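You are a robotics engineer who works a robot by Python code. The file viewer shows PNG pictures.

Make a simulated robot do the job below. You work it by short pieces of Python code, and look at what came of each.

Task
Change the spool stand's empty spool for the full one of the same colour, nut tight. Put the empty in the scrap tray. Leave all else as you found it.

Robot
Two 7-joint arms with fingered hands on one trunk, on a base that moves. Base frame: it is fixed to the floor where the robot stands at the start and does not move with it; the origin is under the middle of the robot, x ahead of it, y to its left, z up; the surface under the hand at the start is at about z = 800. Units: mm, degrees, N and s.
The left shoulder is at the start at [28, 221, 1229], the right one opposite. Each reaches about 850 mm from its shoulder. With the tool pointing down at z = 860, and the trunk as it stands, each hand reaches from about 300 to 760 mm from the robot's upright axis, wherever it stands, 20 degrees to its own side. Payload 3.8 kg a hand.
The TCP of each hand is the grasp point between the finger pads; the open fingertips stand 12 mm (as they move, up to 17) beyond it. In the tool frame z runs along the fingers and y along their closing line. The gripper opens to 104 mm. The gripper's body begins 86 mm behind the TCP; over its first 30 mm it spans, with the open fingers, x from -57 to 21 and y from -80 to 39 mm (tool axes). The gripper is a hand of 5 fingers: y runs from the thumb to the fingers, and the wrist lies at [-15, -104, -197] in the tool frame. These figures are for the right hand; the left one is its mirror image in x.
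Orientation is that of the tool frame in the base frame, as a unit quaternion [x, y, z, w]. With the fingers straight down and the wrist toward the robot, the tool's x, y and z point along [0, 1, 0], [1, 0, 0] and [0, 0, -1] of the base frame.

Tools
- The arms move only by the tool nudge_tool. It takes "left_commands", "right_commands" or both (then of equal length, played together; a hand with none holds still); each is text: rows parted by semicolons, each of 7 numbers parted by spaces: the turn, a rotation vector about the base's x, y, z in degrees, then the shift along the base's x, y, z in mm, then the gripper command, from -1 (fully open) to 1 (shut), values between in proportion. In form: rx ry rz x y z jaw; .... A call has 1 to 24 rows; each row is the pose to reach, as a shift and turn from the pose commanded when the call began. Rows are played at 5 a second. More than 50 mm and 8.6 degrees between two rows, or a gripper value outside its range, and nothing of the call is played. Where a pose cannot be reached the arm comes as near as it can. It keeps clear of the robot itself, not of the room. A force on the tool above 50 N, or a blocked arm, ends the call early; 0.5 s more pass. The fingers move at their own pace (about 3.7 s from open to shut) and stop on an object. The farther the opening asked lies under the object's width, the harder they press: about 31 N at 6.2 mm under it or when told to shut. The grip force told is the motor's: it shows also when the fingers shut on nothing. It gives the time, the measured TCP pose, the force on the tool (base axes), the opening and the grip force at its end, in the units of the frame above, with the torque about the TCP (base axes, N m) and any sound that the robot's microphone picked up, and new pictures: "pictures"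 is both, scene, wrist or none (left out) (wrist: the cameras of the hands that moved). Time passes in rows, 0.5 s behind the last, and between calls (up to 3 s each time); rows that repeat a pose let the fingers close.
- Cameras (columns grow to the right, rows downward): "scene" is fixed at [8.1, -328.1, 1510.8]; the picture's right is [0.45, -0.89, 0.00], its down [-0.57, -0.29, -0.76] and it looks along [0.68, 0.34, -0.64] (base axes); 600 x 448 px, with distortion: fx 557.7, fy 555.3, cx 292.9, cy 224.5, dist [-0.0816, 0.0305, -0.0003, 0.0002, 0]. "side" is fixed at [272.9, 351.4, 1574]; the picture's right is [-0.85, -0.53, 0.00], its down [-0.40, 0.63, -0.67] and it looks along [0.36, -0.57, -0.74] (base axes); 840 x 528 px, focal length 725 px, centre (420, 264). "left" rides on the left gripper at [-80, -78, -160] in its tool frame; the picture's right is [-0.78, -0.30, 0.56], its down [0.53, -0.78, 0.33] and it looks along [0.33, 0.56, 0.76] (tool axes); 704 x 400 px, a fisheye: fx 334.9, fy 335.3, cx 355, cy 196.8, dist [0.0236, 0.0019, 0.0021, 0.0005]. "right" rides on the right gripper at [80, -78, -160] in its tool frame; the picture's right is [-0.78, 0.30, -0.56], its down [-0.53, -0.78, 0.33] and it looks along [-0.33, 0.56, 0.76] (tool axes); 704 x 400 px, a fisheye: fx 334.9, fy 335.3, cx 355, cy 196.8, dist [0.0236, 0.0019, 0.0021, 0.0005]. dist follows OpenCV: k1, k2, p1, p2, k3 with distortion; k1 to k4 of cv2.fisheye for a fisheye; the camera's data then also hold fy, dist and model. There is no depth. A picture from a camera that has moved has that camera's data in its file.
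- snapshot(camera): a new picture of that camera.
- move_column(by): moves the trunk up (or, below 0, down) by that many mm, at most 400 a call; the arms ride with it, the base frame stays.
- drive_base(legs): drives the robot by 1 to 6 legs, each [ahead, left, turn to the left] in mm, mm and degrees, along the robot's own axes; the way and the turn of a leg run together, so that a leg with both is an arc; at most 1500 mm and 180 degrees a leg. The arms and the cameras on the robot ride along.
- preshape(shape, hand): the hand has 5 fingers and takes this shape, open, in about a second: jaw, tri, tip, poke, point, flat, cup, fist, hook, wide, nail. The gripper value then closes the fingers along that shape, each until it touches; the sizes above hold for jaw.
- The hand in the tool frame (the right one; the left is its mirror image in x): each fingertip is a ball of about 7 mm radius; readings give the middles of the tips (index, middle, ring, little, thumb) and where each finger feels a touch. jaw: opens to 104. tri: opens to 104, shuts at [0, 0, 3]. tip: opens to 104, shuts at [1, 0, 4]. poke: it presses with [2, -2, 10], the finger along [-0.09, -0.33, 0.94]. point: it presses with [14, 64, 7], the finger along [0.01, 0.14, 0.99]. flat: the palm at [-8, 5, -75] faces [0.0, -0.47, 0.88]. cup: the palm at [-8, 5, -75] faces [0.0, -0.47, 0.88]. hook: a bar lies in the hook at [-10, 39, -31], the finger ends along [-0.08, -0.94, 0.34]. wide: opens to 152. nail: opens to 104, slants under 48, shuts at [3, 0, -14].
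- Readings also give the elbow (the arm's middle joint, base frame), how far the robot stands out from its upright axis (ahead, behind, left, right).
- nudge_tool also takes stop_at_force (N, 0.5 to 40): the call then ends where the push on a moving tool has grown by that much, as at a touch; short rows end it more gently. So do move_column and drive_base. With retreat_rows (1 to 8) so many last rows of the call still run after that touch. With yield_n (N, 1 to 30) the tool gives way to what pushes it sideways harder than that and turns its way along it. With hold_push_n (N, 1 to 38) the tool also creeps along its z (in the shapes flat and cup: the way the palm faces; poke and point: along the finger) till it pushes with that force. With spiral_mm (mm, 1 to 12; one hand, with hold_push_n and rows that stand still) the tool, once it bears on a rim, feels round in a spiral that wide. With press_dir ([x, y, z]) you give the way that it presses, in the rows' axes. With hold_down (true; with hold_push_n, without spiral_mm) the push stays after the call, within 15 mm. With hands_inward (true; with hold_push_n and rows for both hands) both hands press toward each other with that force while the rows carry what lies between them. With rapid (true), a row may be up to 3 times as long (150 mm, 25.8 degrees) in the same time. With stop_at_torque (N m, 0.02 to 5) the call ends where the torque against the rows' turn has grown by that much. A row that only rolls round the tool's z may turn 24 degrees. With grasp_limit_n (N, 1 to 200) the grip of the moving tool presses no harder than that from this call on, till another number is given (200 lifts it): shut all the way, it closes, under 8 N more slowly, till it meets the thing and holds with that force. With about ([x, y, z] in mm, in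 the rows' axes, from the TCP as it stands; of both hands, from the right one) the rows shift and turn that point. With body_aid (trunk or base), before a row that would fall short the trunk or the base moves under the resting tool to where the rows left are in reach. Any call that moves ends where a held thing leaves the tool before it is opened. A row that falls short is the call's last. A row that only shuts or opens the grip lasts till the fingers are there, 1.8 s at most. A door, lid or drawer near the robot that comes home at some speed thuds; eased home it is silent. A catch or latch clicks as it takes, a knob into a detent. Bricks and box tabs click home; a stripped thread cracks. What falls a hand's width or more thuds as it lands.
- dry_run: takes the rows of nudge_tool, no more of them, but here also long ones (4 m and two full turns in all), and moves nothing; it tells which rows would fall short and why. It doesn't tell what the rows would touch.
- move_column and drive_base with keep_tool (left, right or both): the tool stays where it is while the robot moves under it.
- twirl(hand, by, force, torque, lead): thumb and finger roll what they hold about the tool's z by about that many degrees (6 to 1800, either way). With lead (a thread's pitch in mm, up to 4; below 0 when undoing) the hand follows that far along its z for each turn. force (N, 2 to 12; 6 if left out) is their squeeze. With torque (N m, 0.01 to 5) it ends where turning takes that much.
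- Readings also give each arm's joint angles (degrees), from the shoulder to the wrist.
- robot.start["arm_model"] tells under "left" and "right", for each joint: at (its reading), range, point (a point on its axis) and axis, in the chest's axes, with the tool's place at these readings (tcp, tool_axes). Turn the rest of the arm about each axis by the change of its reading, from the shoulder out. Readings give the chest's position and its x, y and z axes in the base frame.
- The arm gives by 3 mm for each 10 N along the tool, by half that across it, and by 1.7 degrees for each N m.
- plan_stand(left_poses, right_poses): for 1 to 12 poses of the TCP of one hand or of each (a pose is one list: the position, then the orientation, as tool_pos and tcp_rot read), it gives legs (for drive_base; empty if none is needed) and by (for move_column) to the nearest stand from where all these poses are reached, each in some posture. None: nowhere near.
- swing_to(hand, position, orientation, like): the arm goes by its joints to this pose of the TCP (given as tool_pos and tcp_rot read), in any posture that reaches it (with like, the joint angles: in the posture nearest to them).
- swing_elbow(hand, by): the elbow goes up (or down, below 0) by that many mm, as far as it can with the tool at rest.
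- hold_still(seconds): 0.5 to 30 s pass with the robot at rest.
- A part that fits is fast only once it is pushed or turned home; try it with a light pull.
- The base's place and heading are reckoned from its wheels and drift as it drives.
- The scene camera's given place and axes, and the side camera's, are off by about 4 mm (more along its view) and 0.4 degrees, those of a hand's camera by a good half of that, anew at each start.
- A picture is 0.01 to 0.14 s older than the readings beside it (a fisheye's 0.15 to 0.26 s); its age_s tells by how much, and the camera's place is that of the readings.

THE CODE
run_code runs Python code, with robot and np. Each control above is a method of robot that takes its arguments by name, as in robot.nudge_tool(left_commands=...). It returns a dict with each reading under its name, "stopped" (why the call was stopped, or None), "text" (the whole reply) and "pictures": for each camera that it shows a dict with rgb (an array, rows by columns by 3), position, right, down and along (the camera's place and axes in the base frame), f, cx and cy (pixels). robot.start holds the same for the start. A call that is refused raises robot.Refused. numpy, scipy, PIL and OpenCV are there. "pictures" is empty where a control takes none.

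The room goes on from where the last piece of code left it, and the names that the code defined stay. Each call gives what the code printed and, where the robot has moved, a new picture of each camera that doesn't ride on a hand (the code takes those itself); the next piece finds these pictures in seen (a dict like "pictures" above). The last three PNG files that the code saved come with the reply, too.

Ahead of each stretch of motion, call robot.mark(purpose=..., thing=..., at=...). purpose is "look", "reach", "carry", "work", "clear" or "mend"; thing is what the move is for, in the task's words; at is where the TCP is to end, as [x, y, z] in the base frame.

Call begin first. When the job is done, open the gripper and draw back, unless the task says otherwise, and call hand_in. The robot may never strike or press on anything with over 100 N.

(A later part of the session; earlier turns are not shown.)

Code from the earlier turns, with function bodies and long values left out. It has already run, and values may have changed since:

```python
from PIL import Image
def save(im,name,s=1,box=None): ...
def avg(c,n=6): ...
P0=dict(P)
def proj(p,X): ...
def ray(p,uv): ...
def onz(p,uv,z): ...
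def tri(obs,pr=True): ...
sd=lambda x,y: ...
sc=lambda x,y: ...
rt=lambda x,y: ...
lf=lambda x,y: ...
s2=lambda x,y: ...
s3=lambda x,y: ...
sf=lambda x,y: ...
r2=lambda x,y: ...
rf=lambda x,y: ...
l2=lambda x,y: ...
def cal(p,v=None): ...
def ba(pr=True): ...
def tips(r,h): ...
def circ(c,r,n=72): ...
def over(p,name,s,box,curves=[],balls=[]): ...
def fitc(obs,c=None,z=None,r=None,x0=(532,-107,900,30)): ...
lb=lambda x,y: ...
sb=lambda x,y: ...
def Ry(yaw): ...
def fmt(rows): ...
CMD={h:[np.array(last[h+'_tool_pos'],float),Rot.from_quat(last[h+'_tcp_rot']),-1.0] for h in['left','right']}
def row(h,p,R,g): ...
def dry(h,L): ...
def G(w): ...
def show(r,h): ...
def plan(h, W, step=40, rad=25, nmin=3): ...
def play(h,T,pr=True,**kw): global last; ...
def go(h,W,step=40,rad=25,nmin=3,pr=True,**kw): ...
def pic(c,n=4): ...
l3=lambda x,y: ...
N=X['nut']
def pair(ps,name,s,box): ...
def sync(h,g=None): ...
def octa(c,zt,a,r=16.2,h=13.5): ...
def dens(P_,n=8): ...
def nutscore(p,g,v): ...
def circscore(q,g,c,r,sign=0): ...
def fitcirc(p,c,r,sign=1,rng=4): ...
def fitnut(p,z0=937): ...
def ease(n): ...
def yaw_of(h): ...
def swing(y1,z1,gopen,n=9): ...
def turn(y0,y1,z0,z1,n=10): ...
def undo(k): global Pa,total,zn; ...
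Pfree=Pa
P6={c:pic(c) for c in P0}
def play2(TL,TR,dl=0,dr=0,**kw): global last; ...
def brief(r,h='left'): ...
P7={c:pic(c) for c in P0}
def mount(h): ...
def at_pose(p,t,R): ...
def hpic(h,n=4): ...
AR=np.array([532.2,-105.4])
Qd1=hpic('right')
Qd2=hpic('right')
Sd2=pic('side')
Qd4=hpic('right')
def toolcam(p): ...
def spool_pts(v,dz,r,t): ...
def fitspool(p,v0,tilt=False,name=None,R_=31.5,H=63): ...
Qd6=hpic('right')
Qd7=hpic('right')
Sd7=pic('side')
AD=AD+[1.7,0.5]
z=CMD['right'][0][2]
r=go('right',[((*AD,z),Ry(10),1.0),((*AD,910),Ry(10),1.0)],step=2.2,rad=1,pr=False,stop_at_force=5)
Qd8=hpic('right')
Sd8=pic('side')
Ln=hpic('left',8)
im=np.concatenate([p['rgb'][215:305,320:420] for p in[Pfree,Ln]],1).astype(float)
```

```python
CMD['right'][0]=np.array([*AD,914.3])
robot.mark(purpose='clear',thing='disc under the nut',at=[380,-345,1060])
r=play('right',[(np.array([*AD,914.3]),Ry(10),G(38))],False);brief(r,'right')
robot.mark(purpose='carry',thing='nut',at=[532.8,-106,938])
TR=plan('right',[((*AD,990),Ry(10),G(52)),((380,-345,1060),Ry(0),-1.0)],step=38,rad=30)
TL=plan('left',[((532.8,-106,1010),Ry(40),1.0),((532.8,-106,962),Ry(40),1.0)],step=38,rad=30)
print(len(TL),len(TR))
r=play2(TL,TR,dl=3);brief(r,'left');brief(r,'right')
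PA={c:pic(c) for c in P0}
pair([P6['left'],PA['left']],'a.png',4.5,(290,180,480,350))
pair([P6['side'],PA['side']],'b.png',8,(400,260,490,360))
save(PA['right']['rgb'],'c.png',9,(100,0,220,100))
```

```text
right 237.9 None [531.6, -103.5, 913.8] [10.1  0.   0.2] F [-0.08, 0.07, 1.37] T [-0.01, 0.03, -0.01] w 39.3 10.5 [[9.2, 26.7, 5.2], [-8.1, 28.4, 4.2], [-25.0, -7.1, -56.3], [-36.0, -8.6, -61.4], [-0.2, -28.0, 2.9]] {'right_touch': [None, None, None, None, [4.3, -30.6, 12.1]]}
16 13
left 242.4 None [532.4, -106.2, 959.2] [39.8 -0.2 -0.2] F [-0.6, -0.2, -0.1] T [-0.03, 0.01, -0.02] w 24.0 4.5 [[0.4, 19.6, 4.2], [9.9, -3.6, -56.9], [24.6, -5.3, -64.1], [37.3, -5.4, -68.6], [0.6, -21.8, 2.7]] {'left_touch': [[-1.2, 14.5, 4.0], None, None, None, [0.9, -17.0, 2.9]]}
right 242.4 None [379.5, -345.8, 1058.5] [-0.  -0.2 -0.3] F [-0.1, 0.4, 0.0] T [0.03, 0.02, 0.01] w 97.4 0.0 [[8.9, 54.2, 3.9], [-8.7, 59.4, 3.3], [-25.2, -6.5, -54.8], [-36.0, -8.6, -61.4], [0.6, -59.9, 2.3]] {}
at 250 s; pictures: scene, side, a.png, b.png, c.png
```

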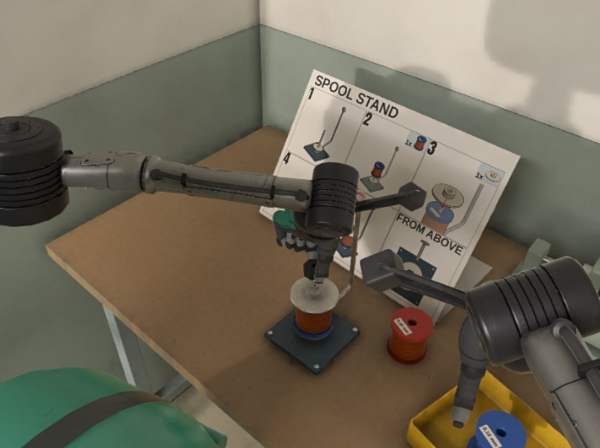

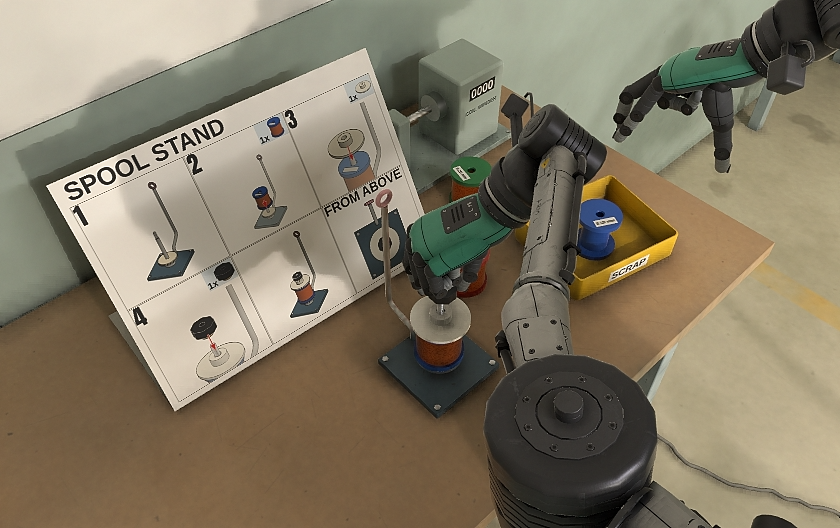

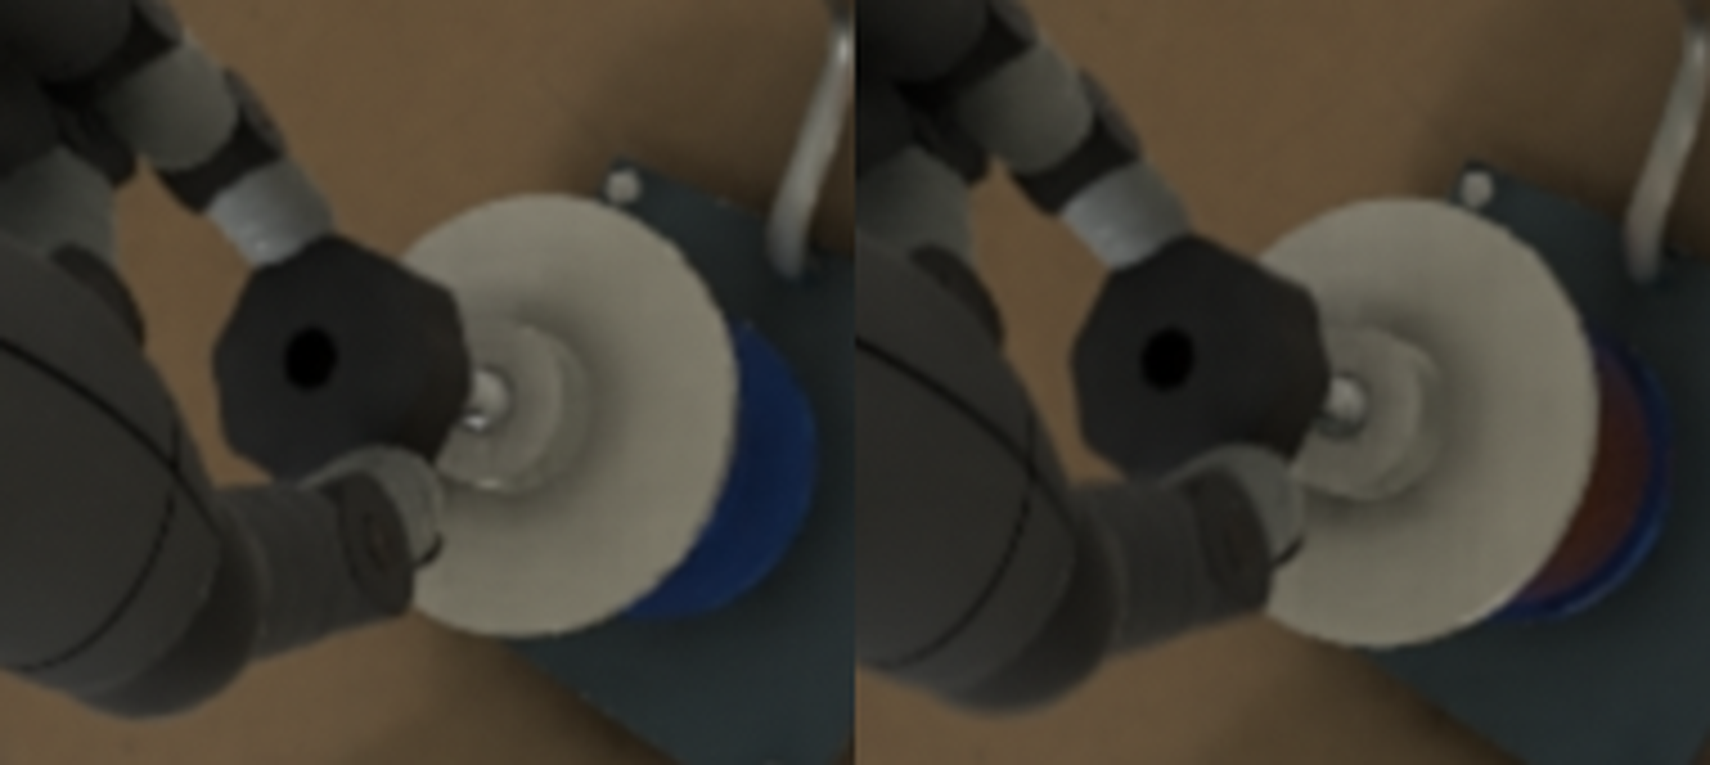

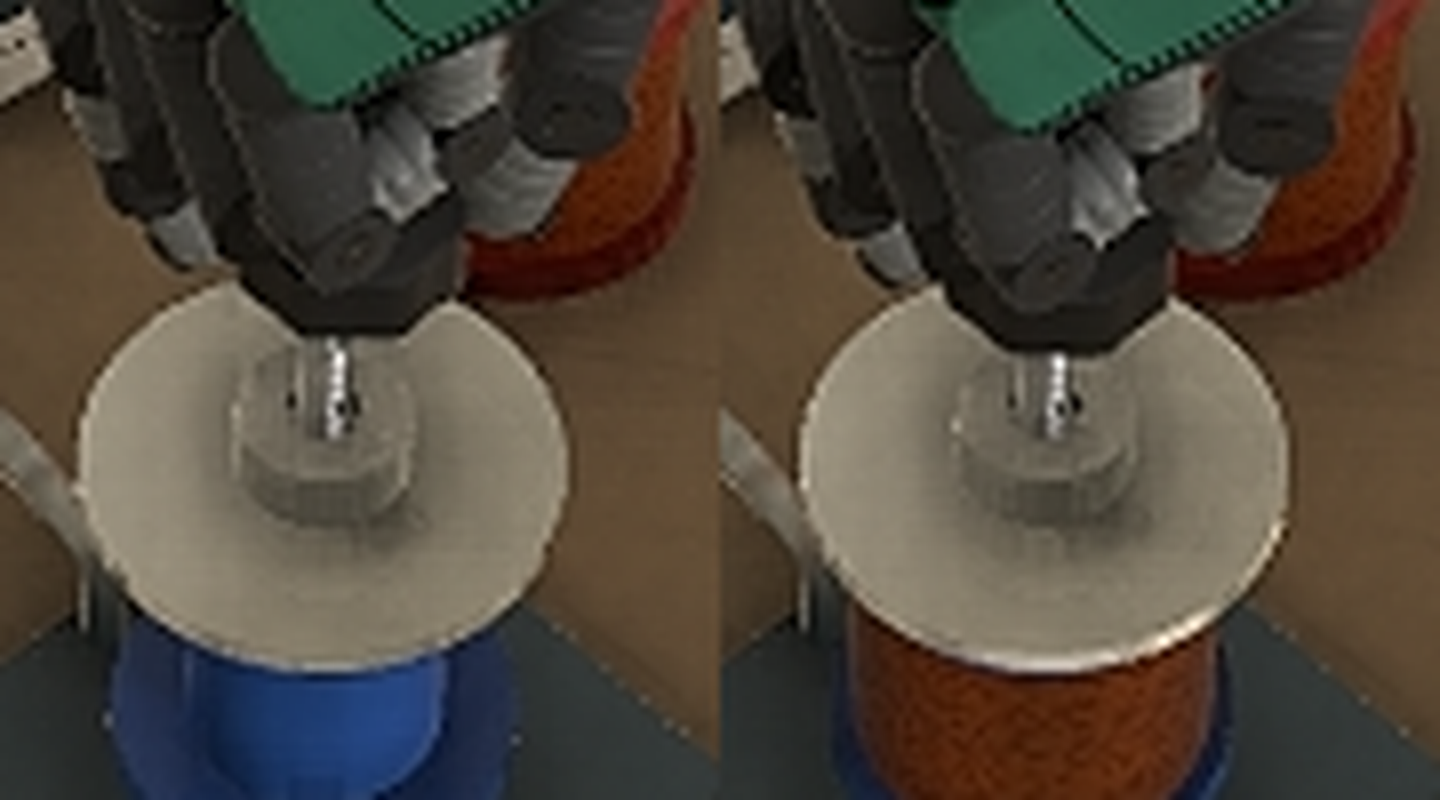

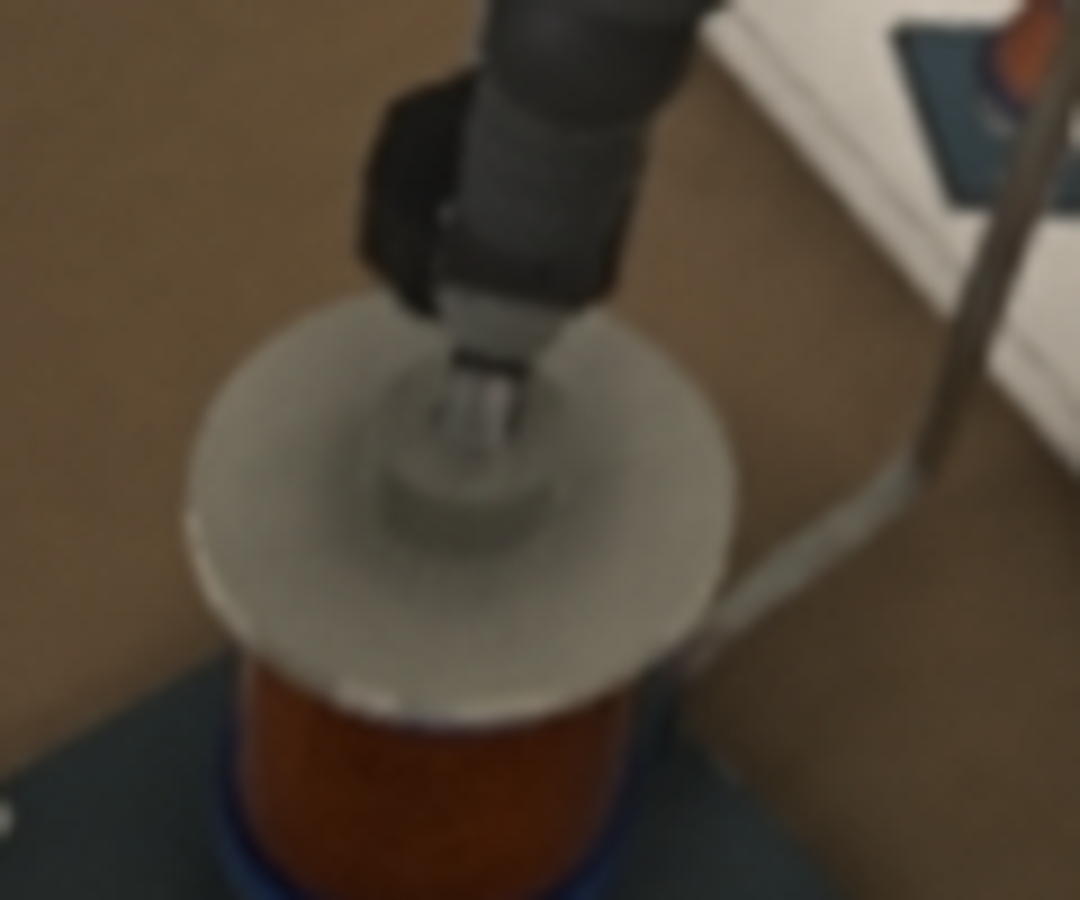

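```python
def relnut(p,R,zt0):
    # nut top relative to the disc, tool held at orientation R
    q=at_pose(p,[532.8,-106,zt0-2.5],R)
    c,rr,_=fitcirc(q,[532,-108,903.],36.2,1,5)
    cp=cal(q)['position'];c3=cp+(c-cp)*36.2/rr
    g=p['rgb'].astype(float).mean(2);sub=g[245:272,346:372];w=np.clip(np.median(sub)-3-sub,0,None);w*=w>w.max()*.4
    yy,xx=np.mgrid[245:272,346:372]+.5;uv=((xx*w).sum()/w.sum(),(yy*w).sum()/w.sum())
    h=onz(cal(q),uv,zt0)
    print('hole',np.round(uv,2),'rel',(h-c3).round(2),'r',round(rr,2),'rel at given z',(h-c).round(2))
relnut(Pfree,Ry(40),941.8);relnut(P6['left'],Ry(40),964.4);relnut(PA['left'],Ry(40),962.4)
for nm,Q,z in[('6',P6,964.4),('A',PA,962.4)]:
    cv=[dens(x,4) for x in octa(N,z,15.3)]+[np.linspace([N[0],N[1],905],[N[0],N[1],950],12)]
    over(Q['side'],'s'+nm+'.png',12,(415,265,475,335),cv);over(Q['scene'],'c'+nm+'.png',14,(290,245,340,310),cv)
for k,o in[('s','a.png'),('c','b.png')]:
    save(np.concatenate([np.array(Image.open(k+n+'.png')) for n in '6A'],1),o)
over(PA['right'],'c.png',12,(120,0,190,80),cv+[circ([N[0],N[1],903],36.2)])
```

```text
hole [358.93 258.76] rel [-0.36  0.04 39.19] r 36.13 rel at given z [-0.34  0.26 38.8 ]
hole [358.92 259.75] rel [-2.26 -0.56 60.48] r 36.35 rel at given z [-2.3  -1.03 61.4 ]
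hole [359.5  259.85] rel [-1.28 -0.   59.28] r 36.22 rel at given z [-1.28 -0.07 59.4 ]
at 250 s; pictures: a.png, b.png, c.png
```

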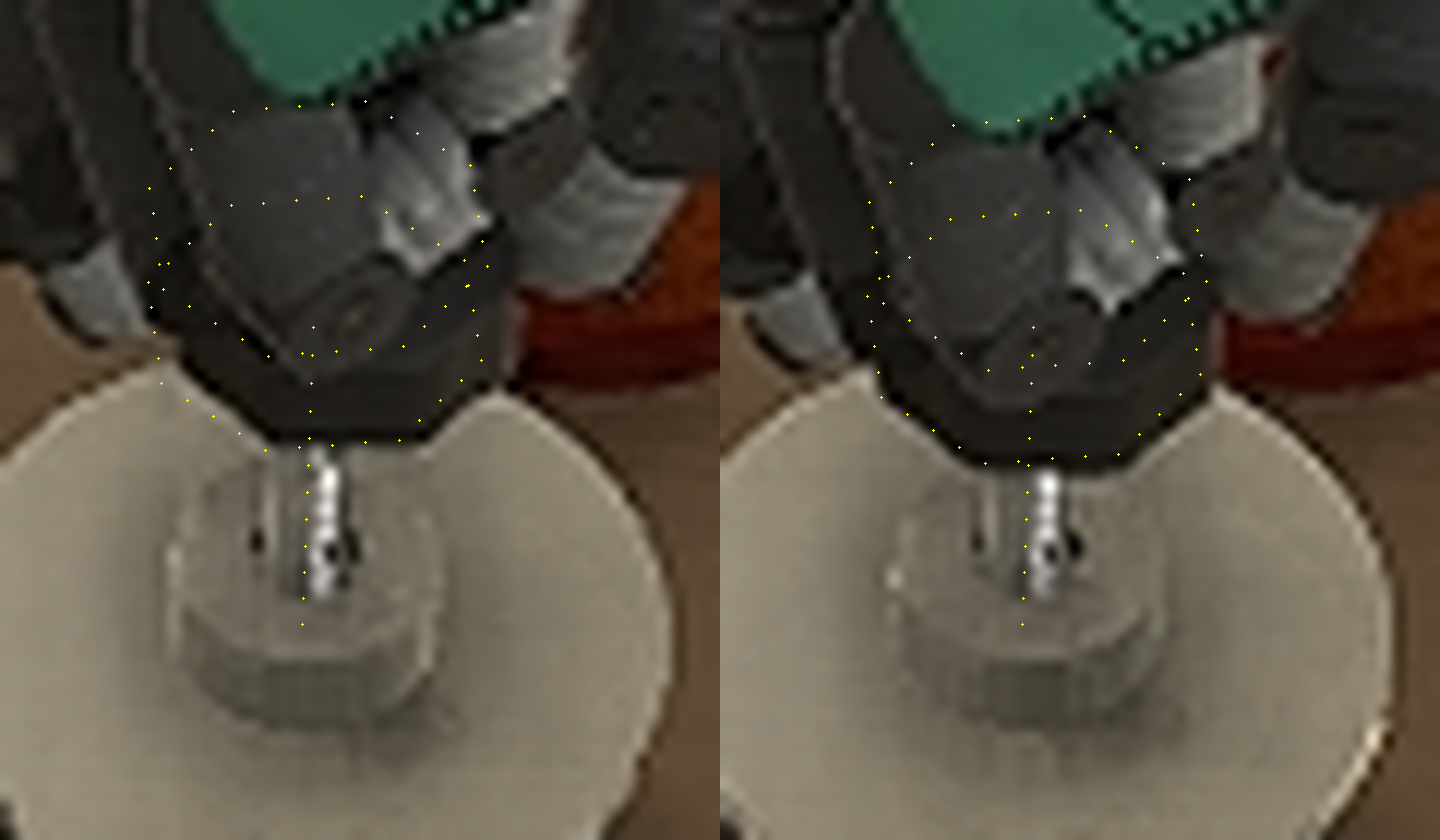

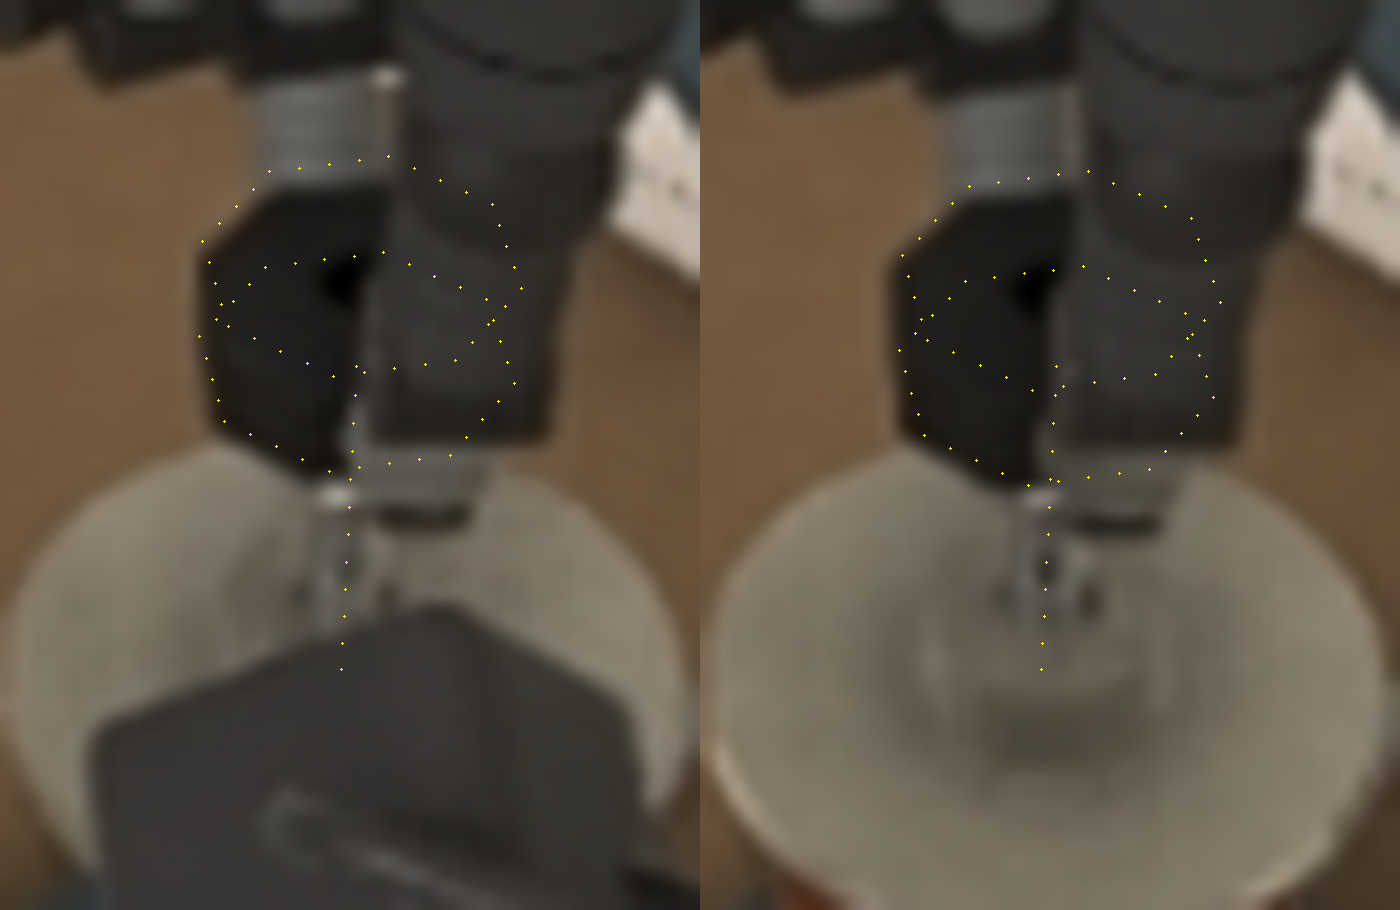

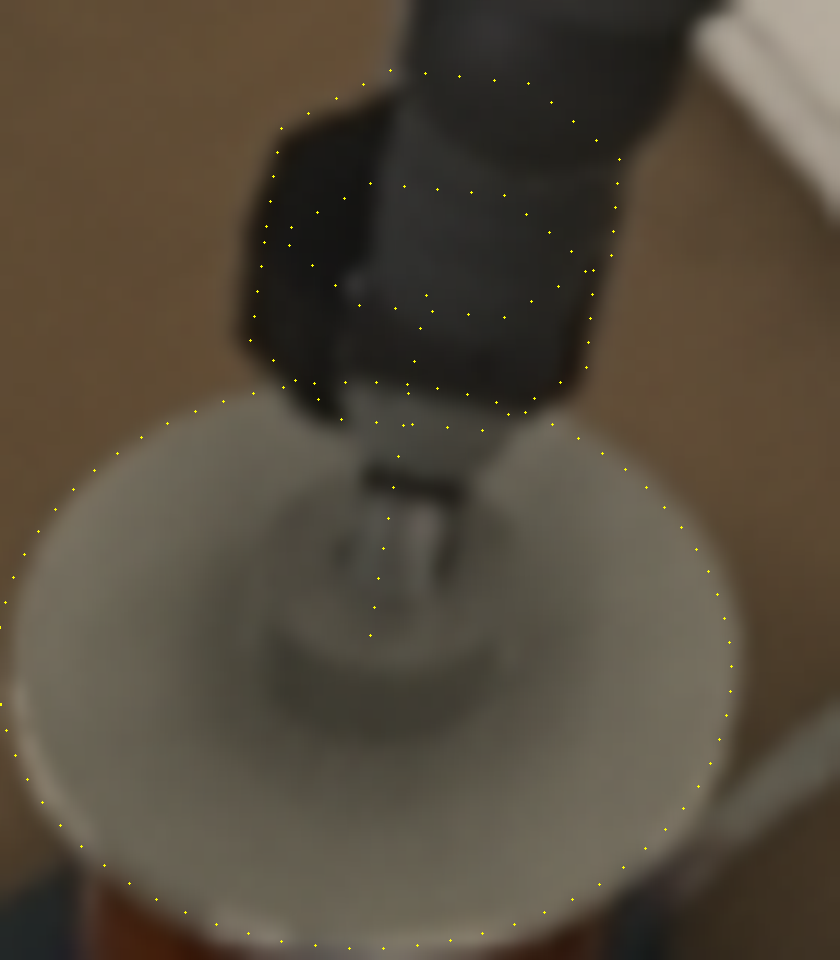

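```python
AN=np.array([534.1,-106.5])
r=go('left',[((*AN,959),Ry(40),1.0),((*AN,936),Ry(40),1.0)],step=2.4,rad=1.5,pr=False,stop_at_force=2.5);brief(r,'left')
CMD['left'][0][:2]=AN
PB={c:pic(c) for c in P0}
print(fitnut(PB['left'],r['left_tool_pos'][2]+1));relnut(PB['left'],Ry(40),r['left_tool_pos'][2]+2.5)
pair([Pfree,PB['left']],'a.png',4.5,(290,180,480,350))
save(PB['right']['rgb'],'c.png',9,(100,0,220,100))
```

```text
left 254.0 stopped in row 9 (left hand): the force on the tool changed by as much as was asked; the commanded pose now lies on the row's line, as far along as the tool got [533.3, -106.5, 950.6] [39.8 -0.2 -0.2] F [0.9, 0.3, -1.1] T [0.01, 0.01, 0.04] w 26.0 4.6 [[0.4, 19.6, 4.2], [8.5, -2.8, -56.1], [25.1, -5.3, -63.4], [37.3, -5.4, -68.6], [0.6, -21.8, 2.7]] {'left_touch': [[-1.3, 15.7, 4.6], None, None, None, [0.9, -15.2, 3.0]], 'stopped in row 9 (left hand)': "the force on the tool changed by as much as was asked; the commanded pose now lies on the row's line, as far along as the tool got"}
(array([ 532.6, -109.4]), 951.4, 9.4, 24.2, 36.1, -0.1)
hole [359.2  258.88] rel [-0.1  -0.75 49.73] r 36.26 rel at given z [-0.11 -0.95 50.1 ]
at 261 s; pictures: scene, side, a.png, c.png
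```

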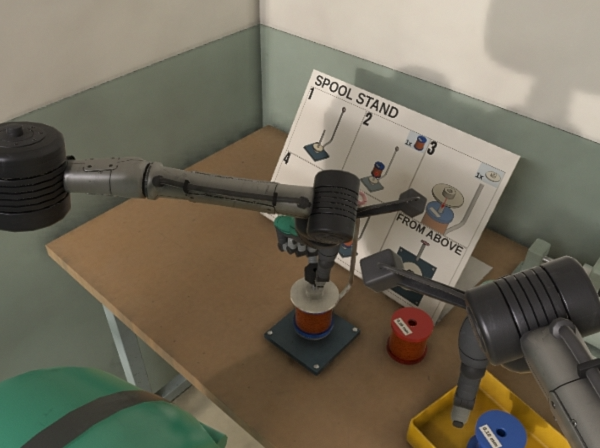

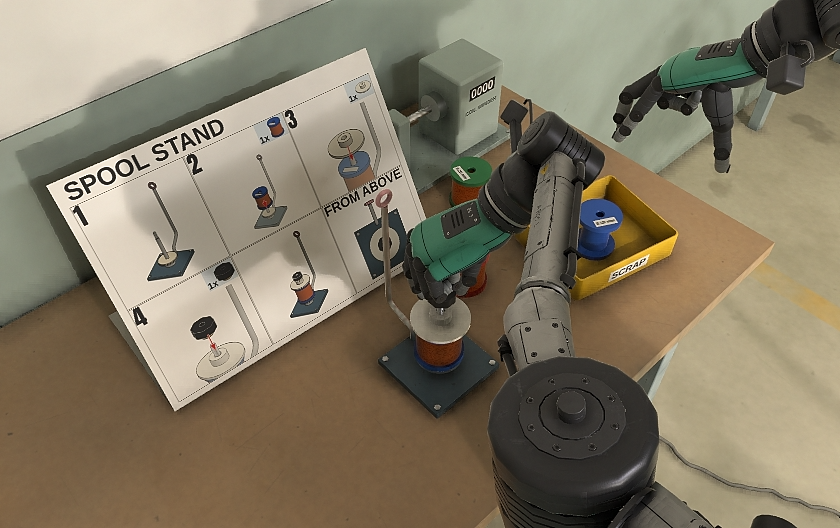

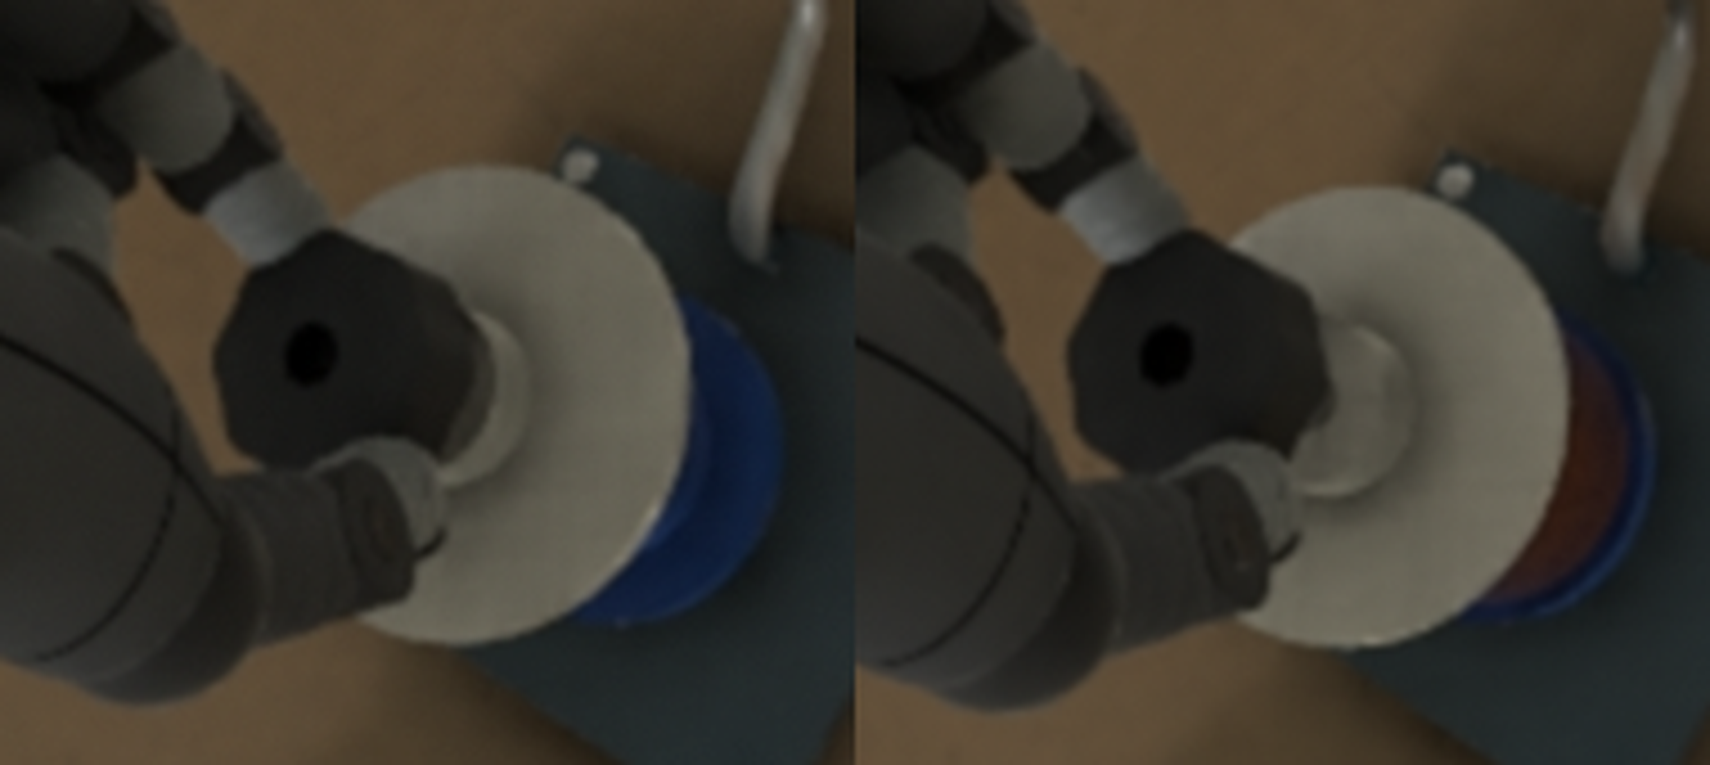

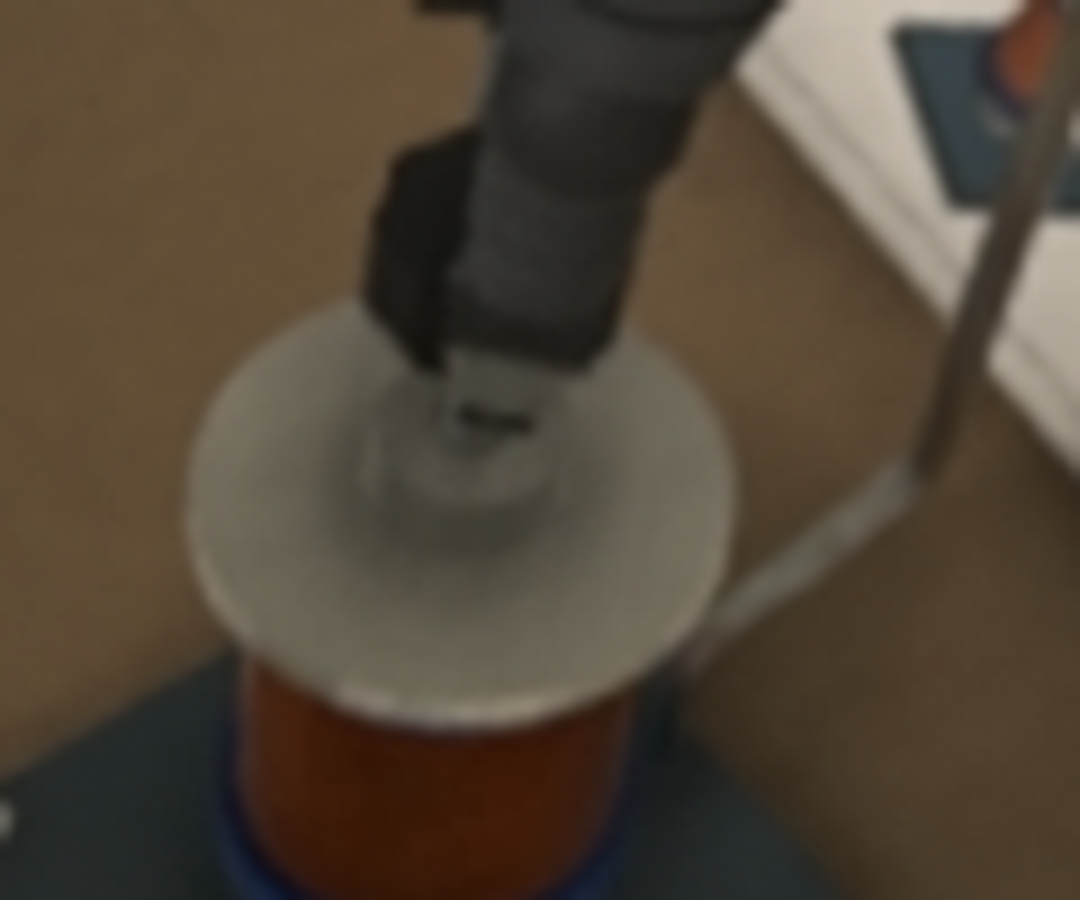

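```python
AN=AN+[0.5,0.6];z=CMD['left'][0][2]
r=go('left',[((*AN,z-.3),Ry(40),1.0),((*AN,935),Ry(40),1.0)],step=1.8,rad=.4,pr=False,stop_at_force=4);brief(r,'left')
CMD['left'][0][:2]=AN
PB={c:pic(c) for c in P0}
print(fitnut(PB['left'],r['left_tool_pos'][2]+1));relnut(PB['left'],Ry(40),r['left_tool_pos'][2]+2.5)
pair([Pfree,PB['left']],'a.png',4.5,(290,180,480,350))
save(PB['right']['rgb'],'c.png',9,(100,0,220,100))
```

```text
left 266.5 stopped in row 12 (left hand): the force on the tool changed by as much as was asked; the commanded pose now lies on the row's line, as far along as the tool got [534.3, -105.9, 936.4] [39.8 -0.2 -0.2] F [0.2, 1.3, 1.5] T [0.01, -0.03, 0.0] w 26.0 9.0 [[0.4, 19.6, 4.2], [9.5, -2.0, -58.8], [25.0, -3.9, -65.2], [37.3, -5.9, -70.1], [0.6, -21.8, 2.7]] {'left_touch': [[-0.9, 15.0, 3.6], None, None, None, [0.6, -15.7, 2.7]], 'stopped in row 12 (left hand)': "the force on the tool changed by as much as was asked; the commanded pose now lies on the row's line, as far along as the tool got"}
(array([ 533.4, -109.7]), 940.3, 6.7, 21.9, 36.1, 0.3)
hole [356.81 258.71] rel [ 0.49  1.38 36.77] r 36.04 rel at given z [ 0.52  1.87 35.9 ]
at 274 s; pictures: scene, side, a.png, c.png
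```

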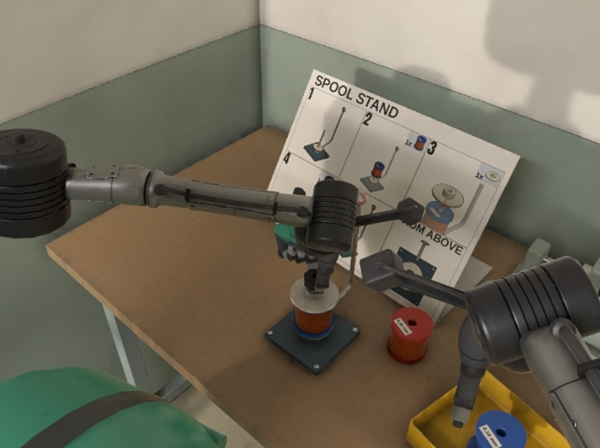

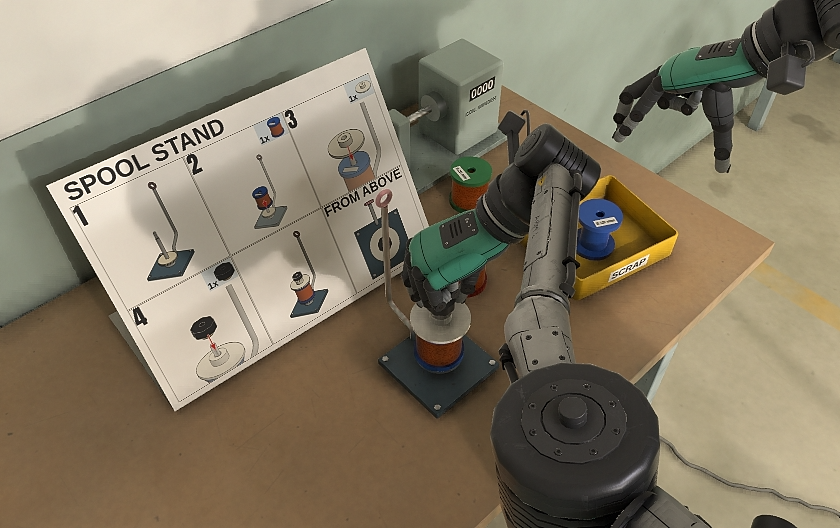

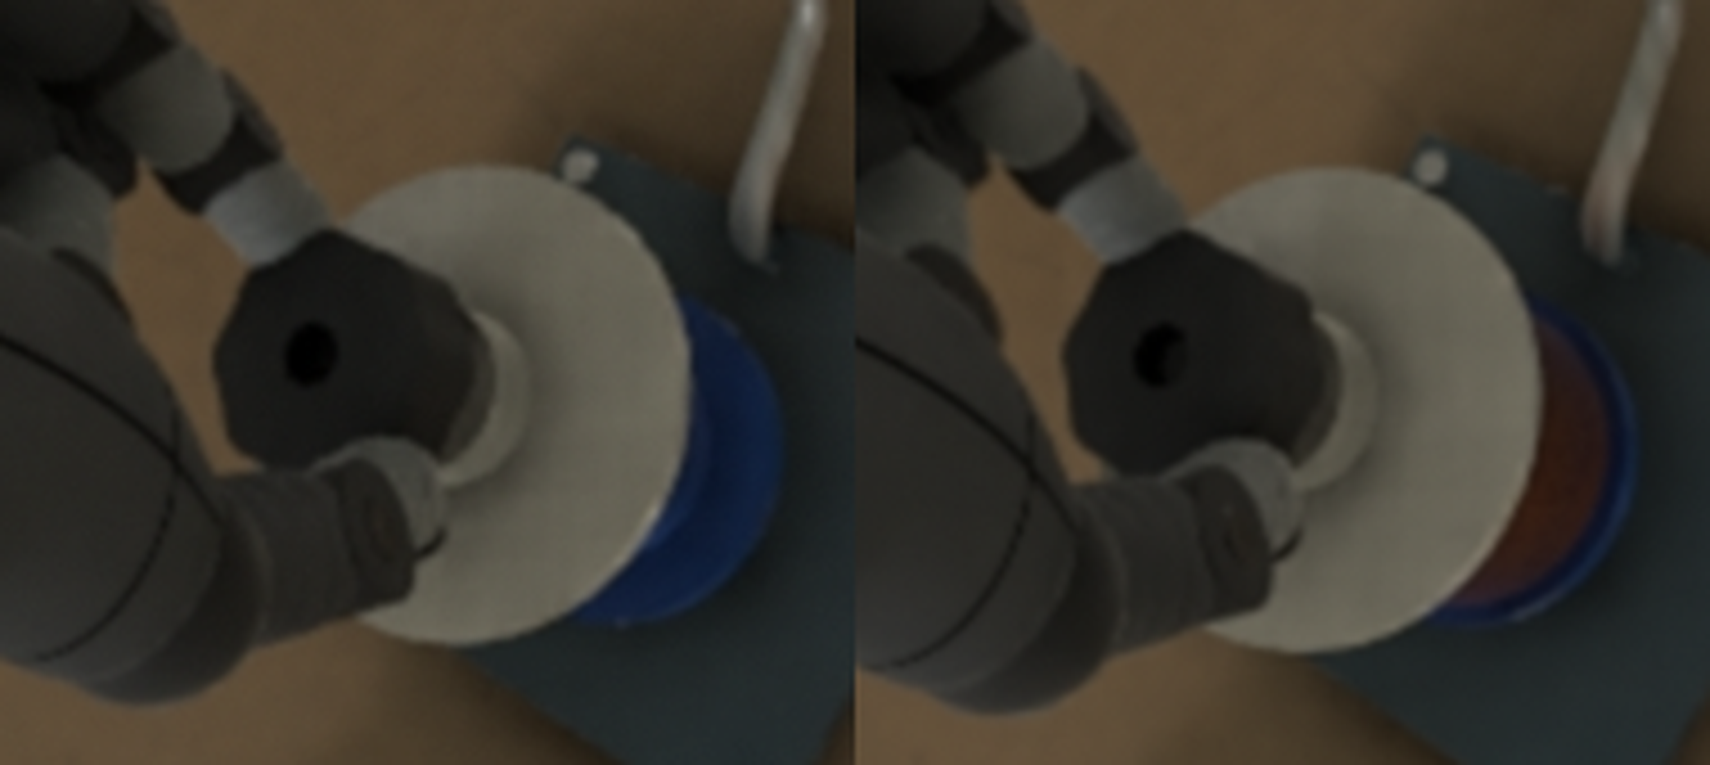

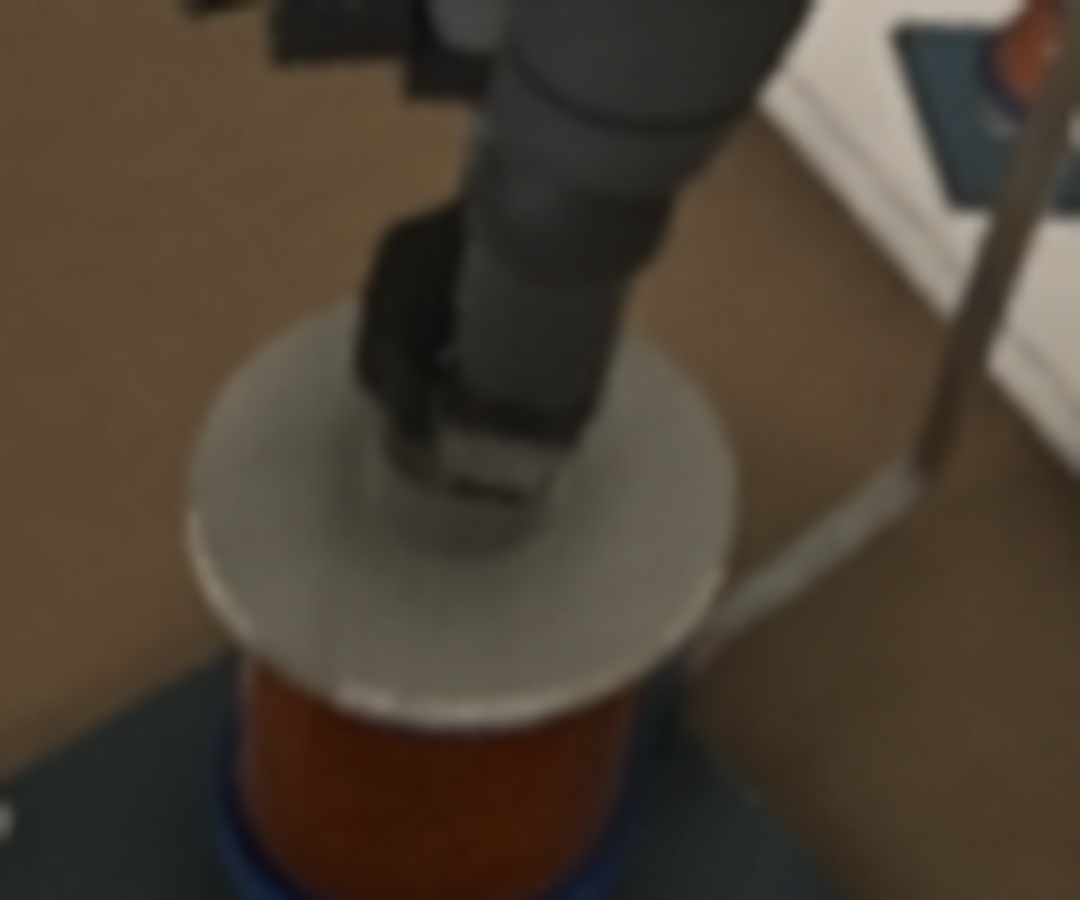

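```python
A40=np.array([534.6,-105.7]);A95=np.array([532.2,-105.4])
def axy(y): return A95+(A40-A95)*(y+95)/135
def arc(y0,y1,z0,z1,g,n):
    return [(np.array([*axy(y0+(y1-y0)*s),z0+(z1-z0)*s]),Ry(y0+(y1-y0)*s),g) for s in ease(n)]
zg=936.6;CMD['left'][0][2]=zg;zn=940.3;total=0
robot.mark(purpose='work',thing='nut',at=[*A95,931])
r=play('left',arc(40,-95,zg-.4,zg-1.4,1.0,11),False,stop_at_torque=0.18);brief(r);total+=135
Pa=pic('left',2);print(fitnut(Pa,zn))
def doup(k,tq=0.18):
    global zg,zn,total,Pa,r
    for i in range(k):
        zg-=0.44;zn-=0.44
        T=[(CMD['left'][0].copy(),CMD['left'][1],G(40))]+arc(-95,40,CMD['left'][0][2],zg,G(40),9);T.append((T[-1][0],T[-1][1],1.0))
        r=play('left',T,False,grasp_limit_n=12);print('grip',r['stopped'],r['left_contact_force'],r['left_gripper_width'],fitnut(pic('left',2),zn))
        if r['stopped']: break
        r=play('left',arc(40,-95,zg,zg-1.2,1.0,10),False,stop_at_torque=tq);total+=135
        Pa=pic('left',2);f=fitnut(Pa,zn);print(total,r['stopped'],r['left_tool_pos'],r['left_contact_force'],r['left_wrist_torque'],r['left_gripper_force'],round(zn-.44,1),f)
        if r['stopped'] or abs(f[1]-zn+.44)>1.2 or np.linalg.norm(r['left_contact_force'])>12: brief(r);break
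if not r['stopped']: doup(3)
pair([PB['left'],Pa],'a.png',4.5,(290,180,480,350))
```

```text
left 276.9 None [532.3, -106.0, 936.0] [-95.    0.   -0.3] F [1.8, 1.8, 2.8] T [0.02, -0.01, 0.03] w 24.4 9.7 [[0.4, 19.6, 4.2], [7.9, -2.0, -59.2], [25.4, -4.3, -64.0], [36.3, -5.5, -71.0], [-0.5, -20.9, 2.9]] {'left_touch': [[-0.8, 14.9, 3.4], None, None, None, [1.0, -16.1, 3.3]]}
(array([ 531.5, -105.2]), 939.0, 6.7, 16.4, 36.2, -0.1)
grip None [0.1, 0.9, -0.4] 25.3 (array([ 532.6, -109.3]), 939.8, 4.4, 22.1, 36.2, 0.3)
270 None [532.1, -105.7, 935.4] [2.3, 0.9, 0.2] [-0.04, 0.0, 0.0] 12.1 939.4 (array([ 531.9, -105. ]), 938.3, 4.7, 16.5, 36.2, 0.0)
grip None [1.0, 1.7, -0.1] 25.4 (array([ 532.7, -110.2]), 939.7, 4.2, 19.9, 36.3, 0.1)
405 None [529.7, -107.1, 935.0] [-0.1, 1.2, -0.2] [-0.06, -0.01, 0.04] 12.4 939.0 (array([ 533.1, -105.2]), 937.9, 2.7, 16.8, 36.4, 0.0)
grip None [-1.2, -1.2, 0.1] 28.6 (array([ 532.5, -109.1]), 938.5, 4.2, 22.2, 36.2, 0.3)
540 None [531.5, -106.3, 933.2] [-1.1, 2.0, 1.3] [0.01, 0.02, 0.01] 12.0 938.5 (array([ 532.5, -105.2]), 937.5, 2.5, 16.2, 36.4, -0.1)
at 307 s; pictures: scene, side, a.png
```

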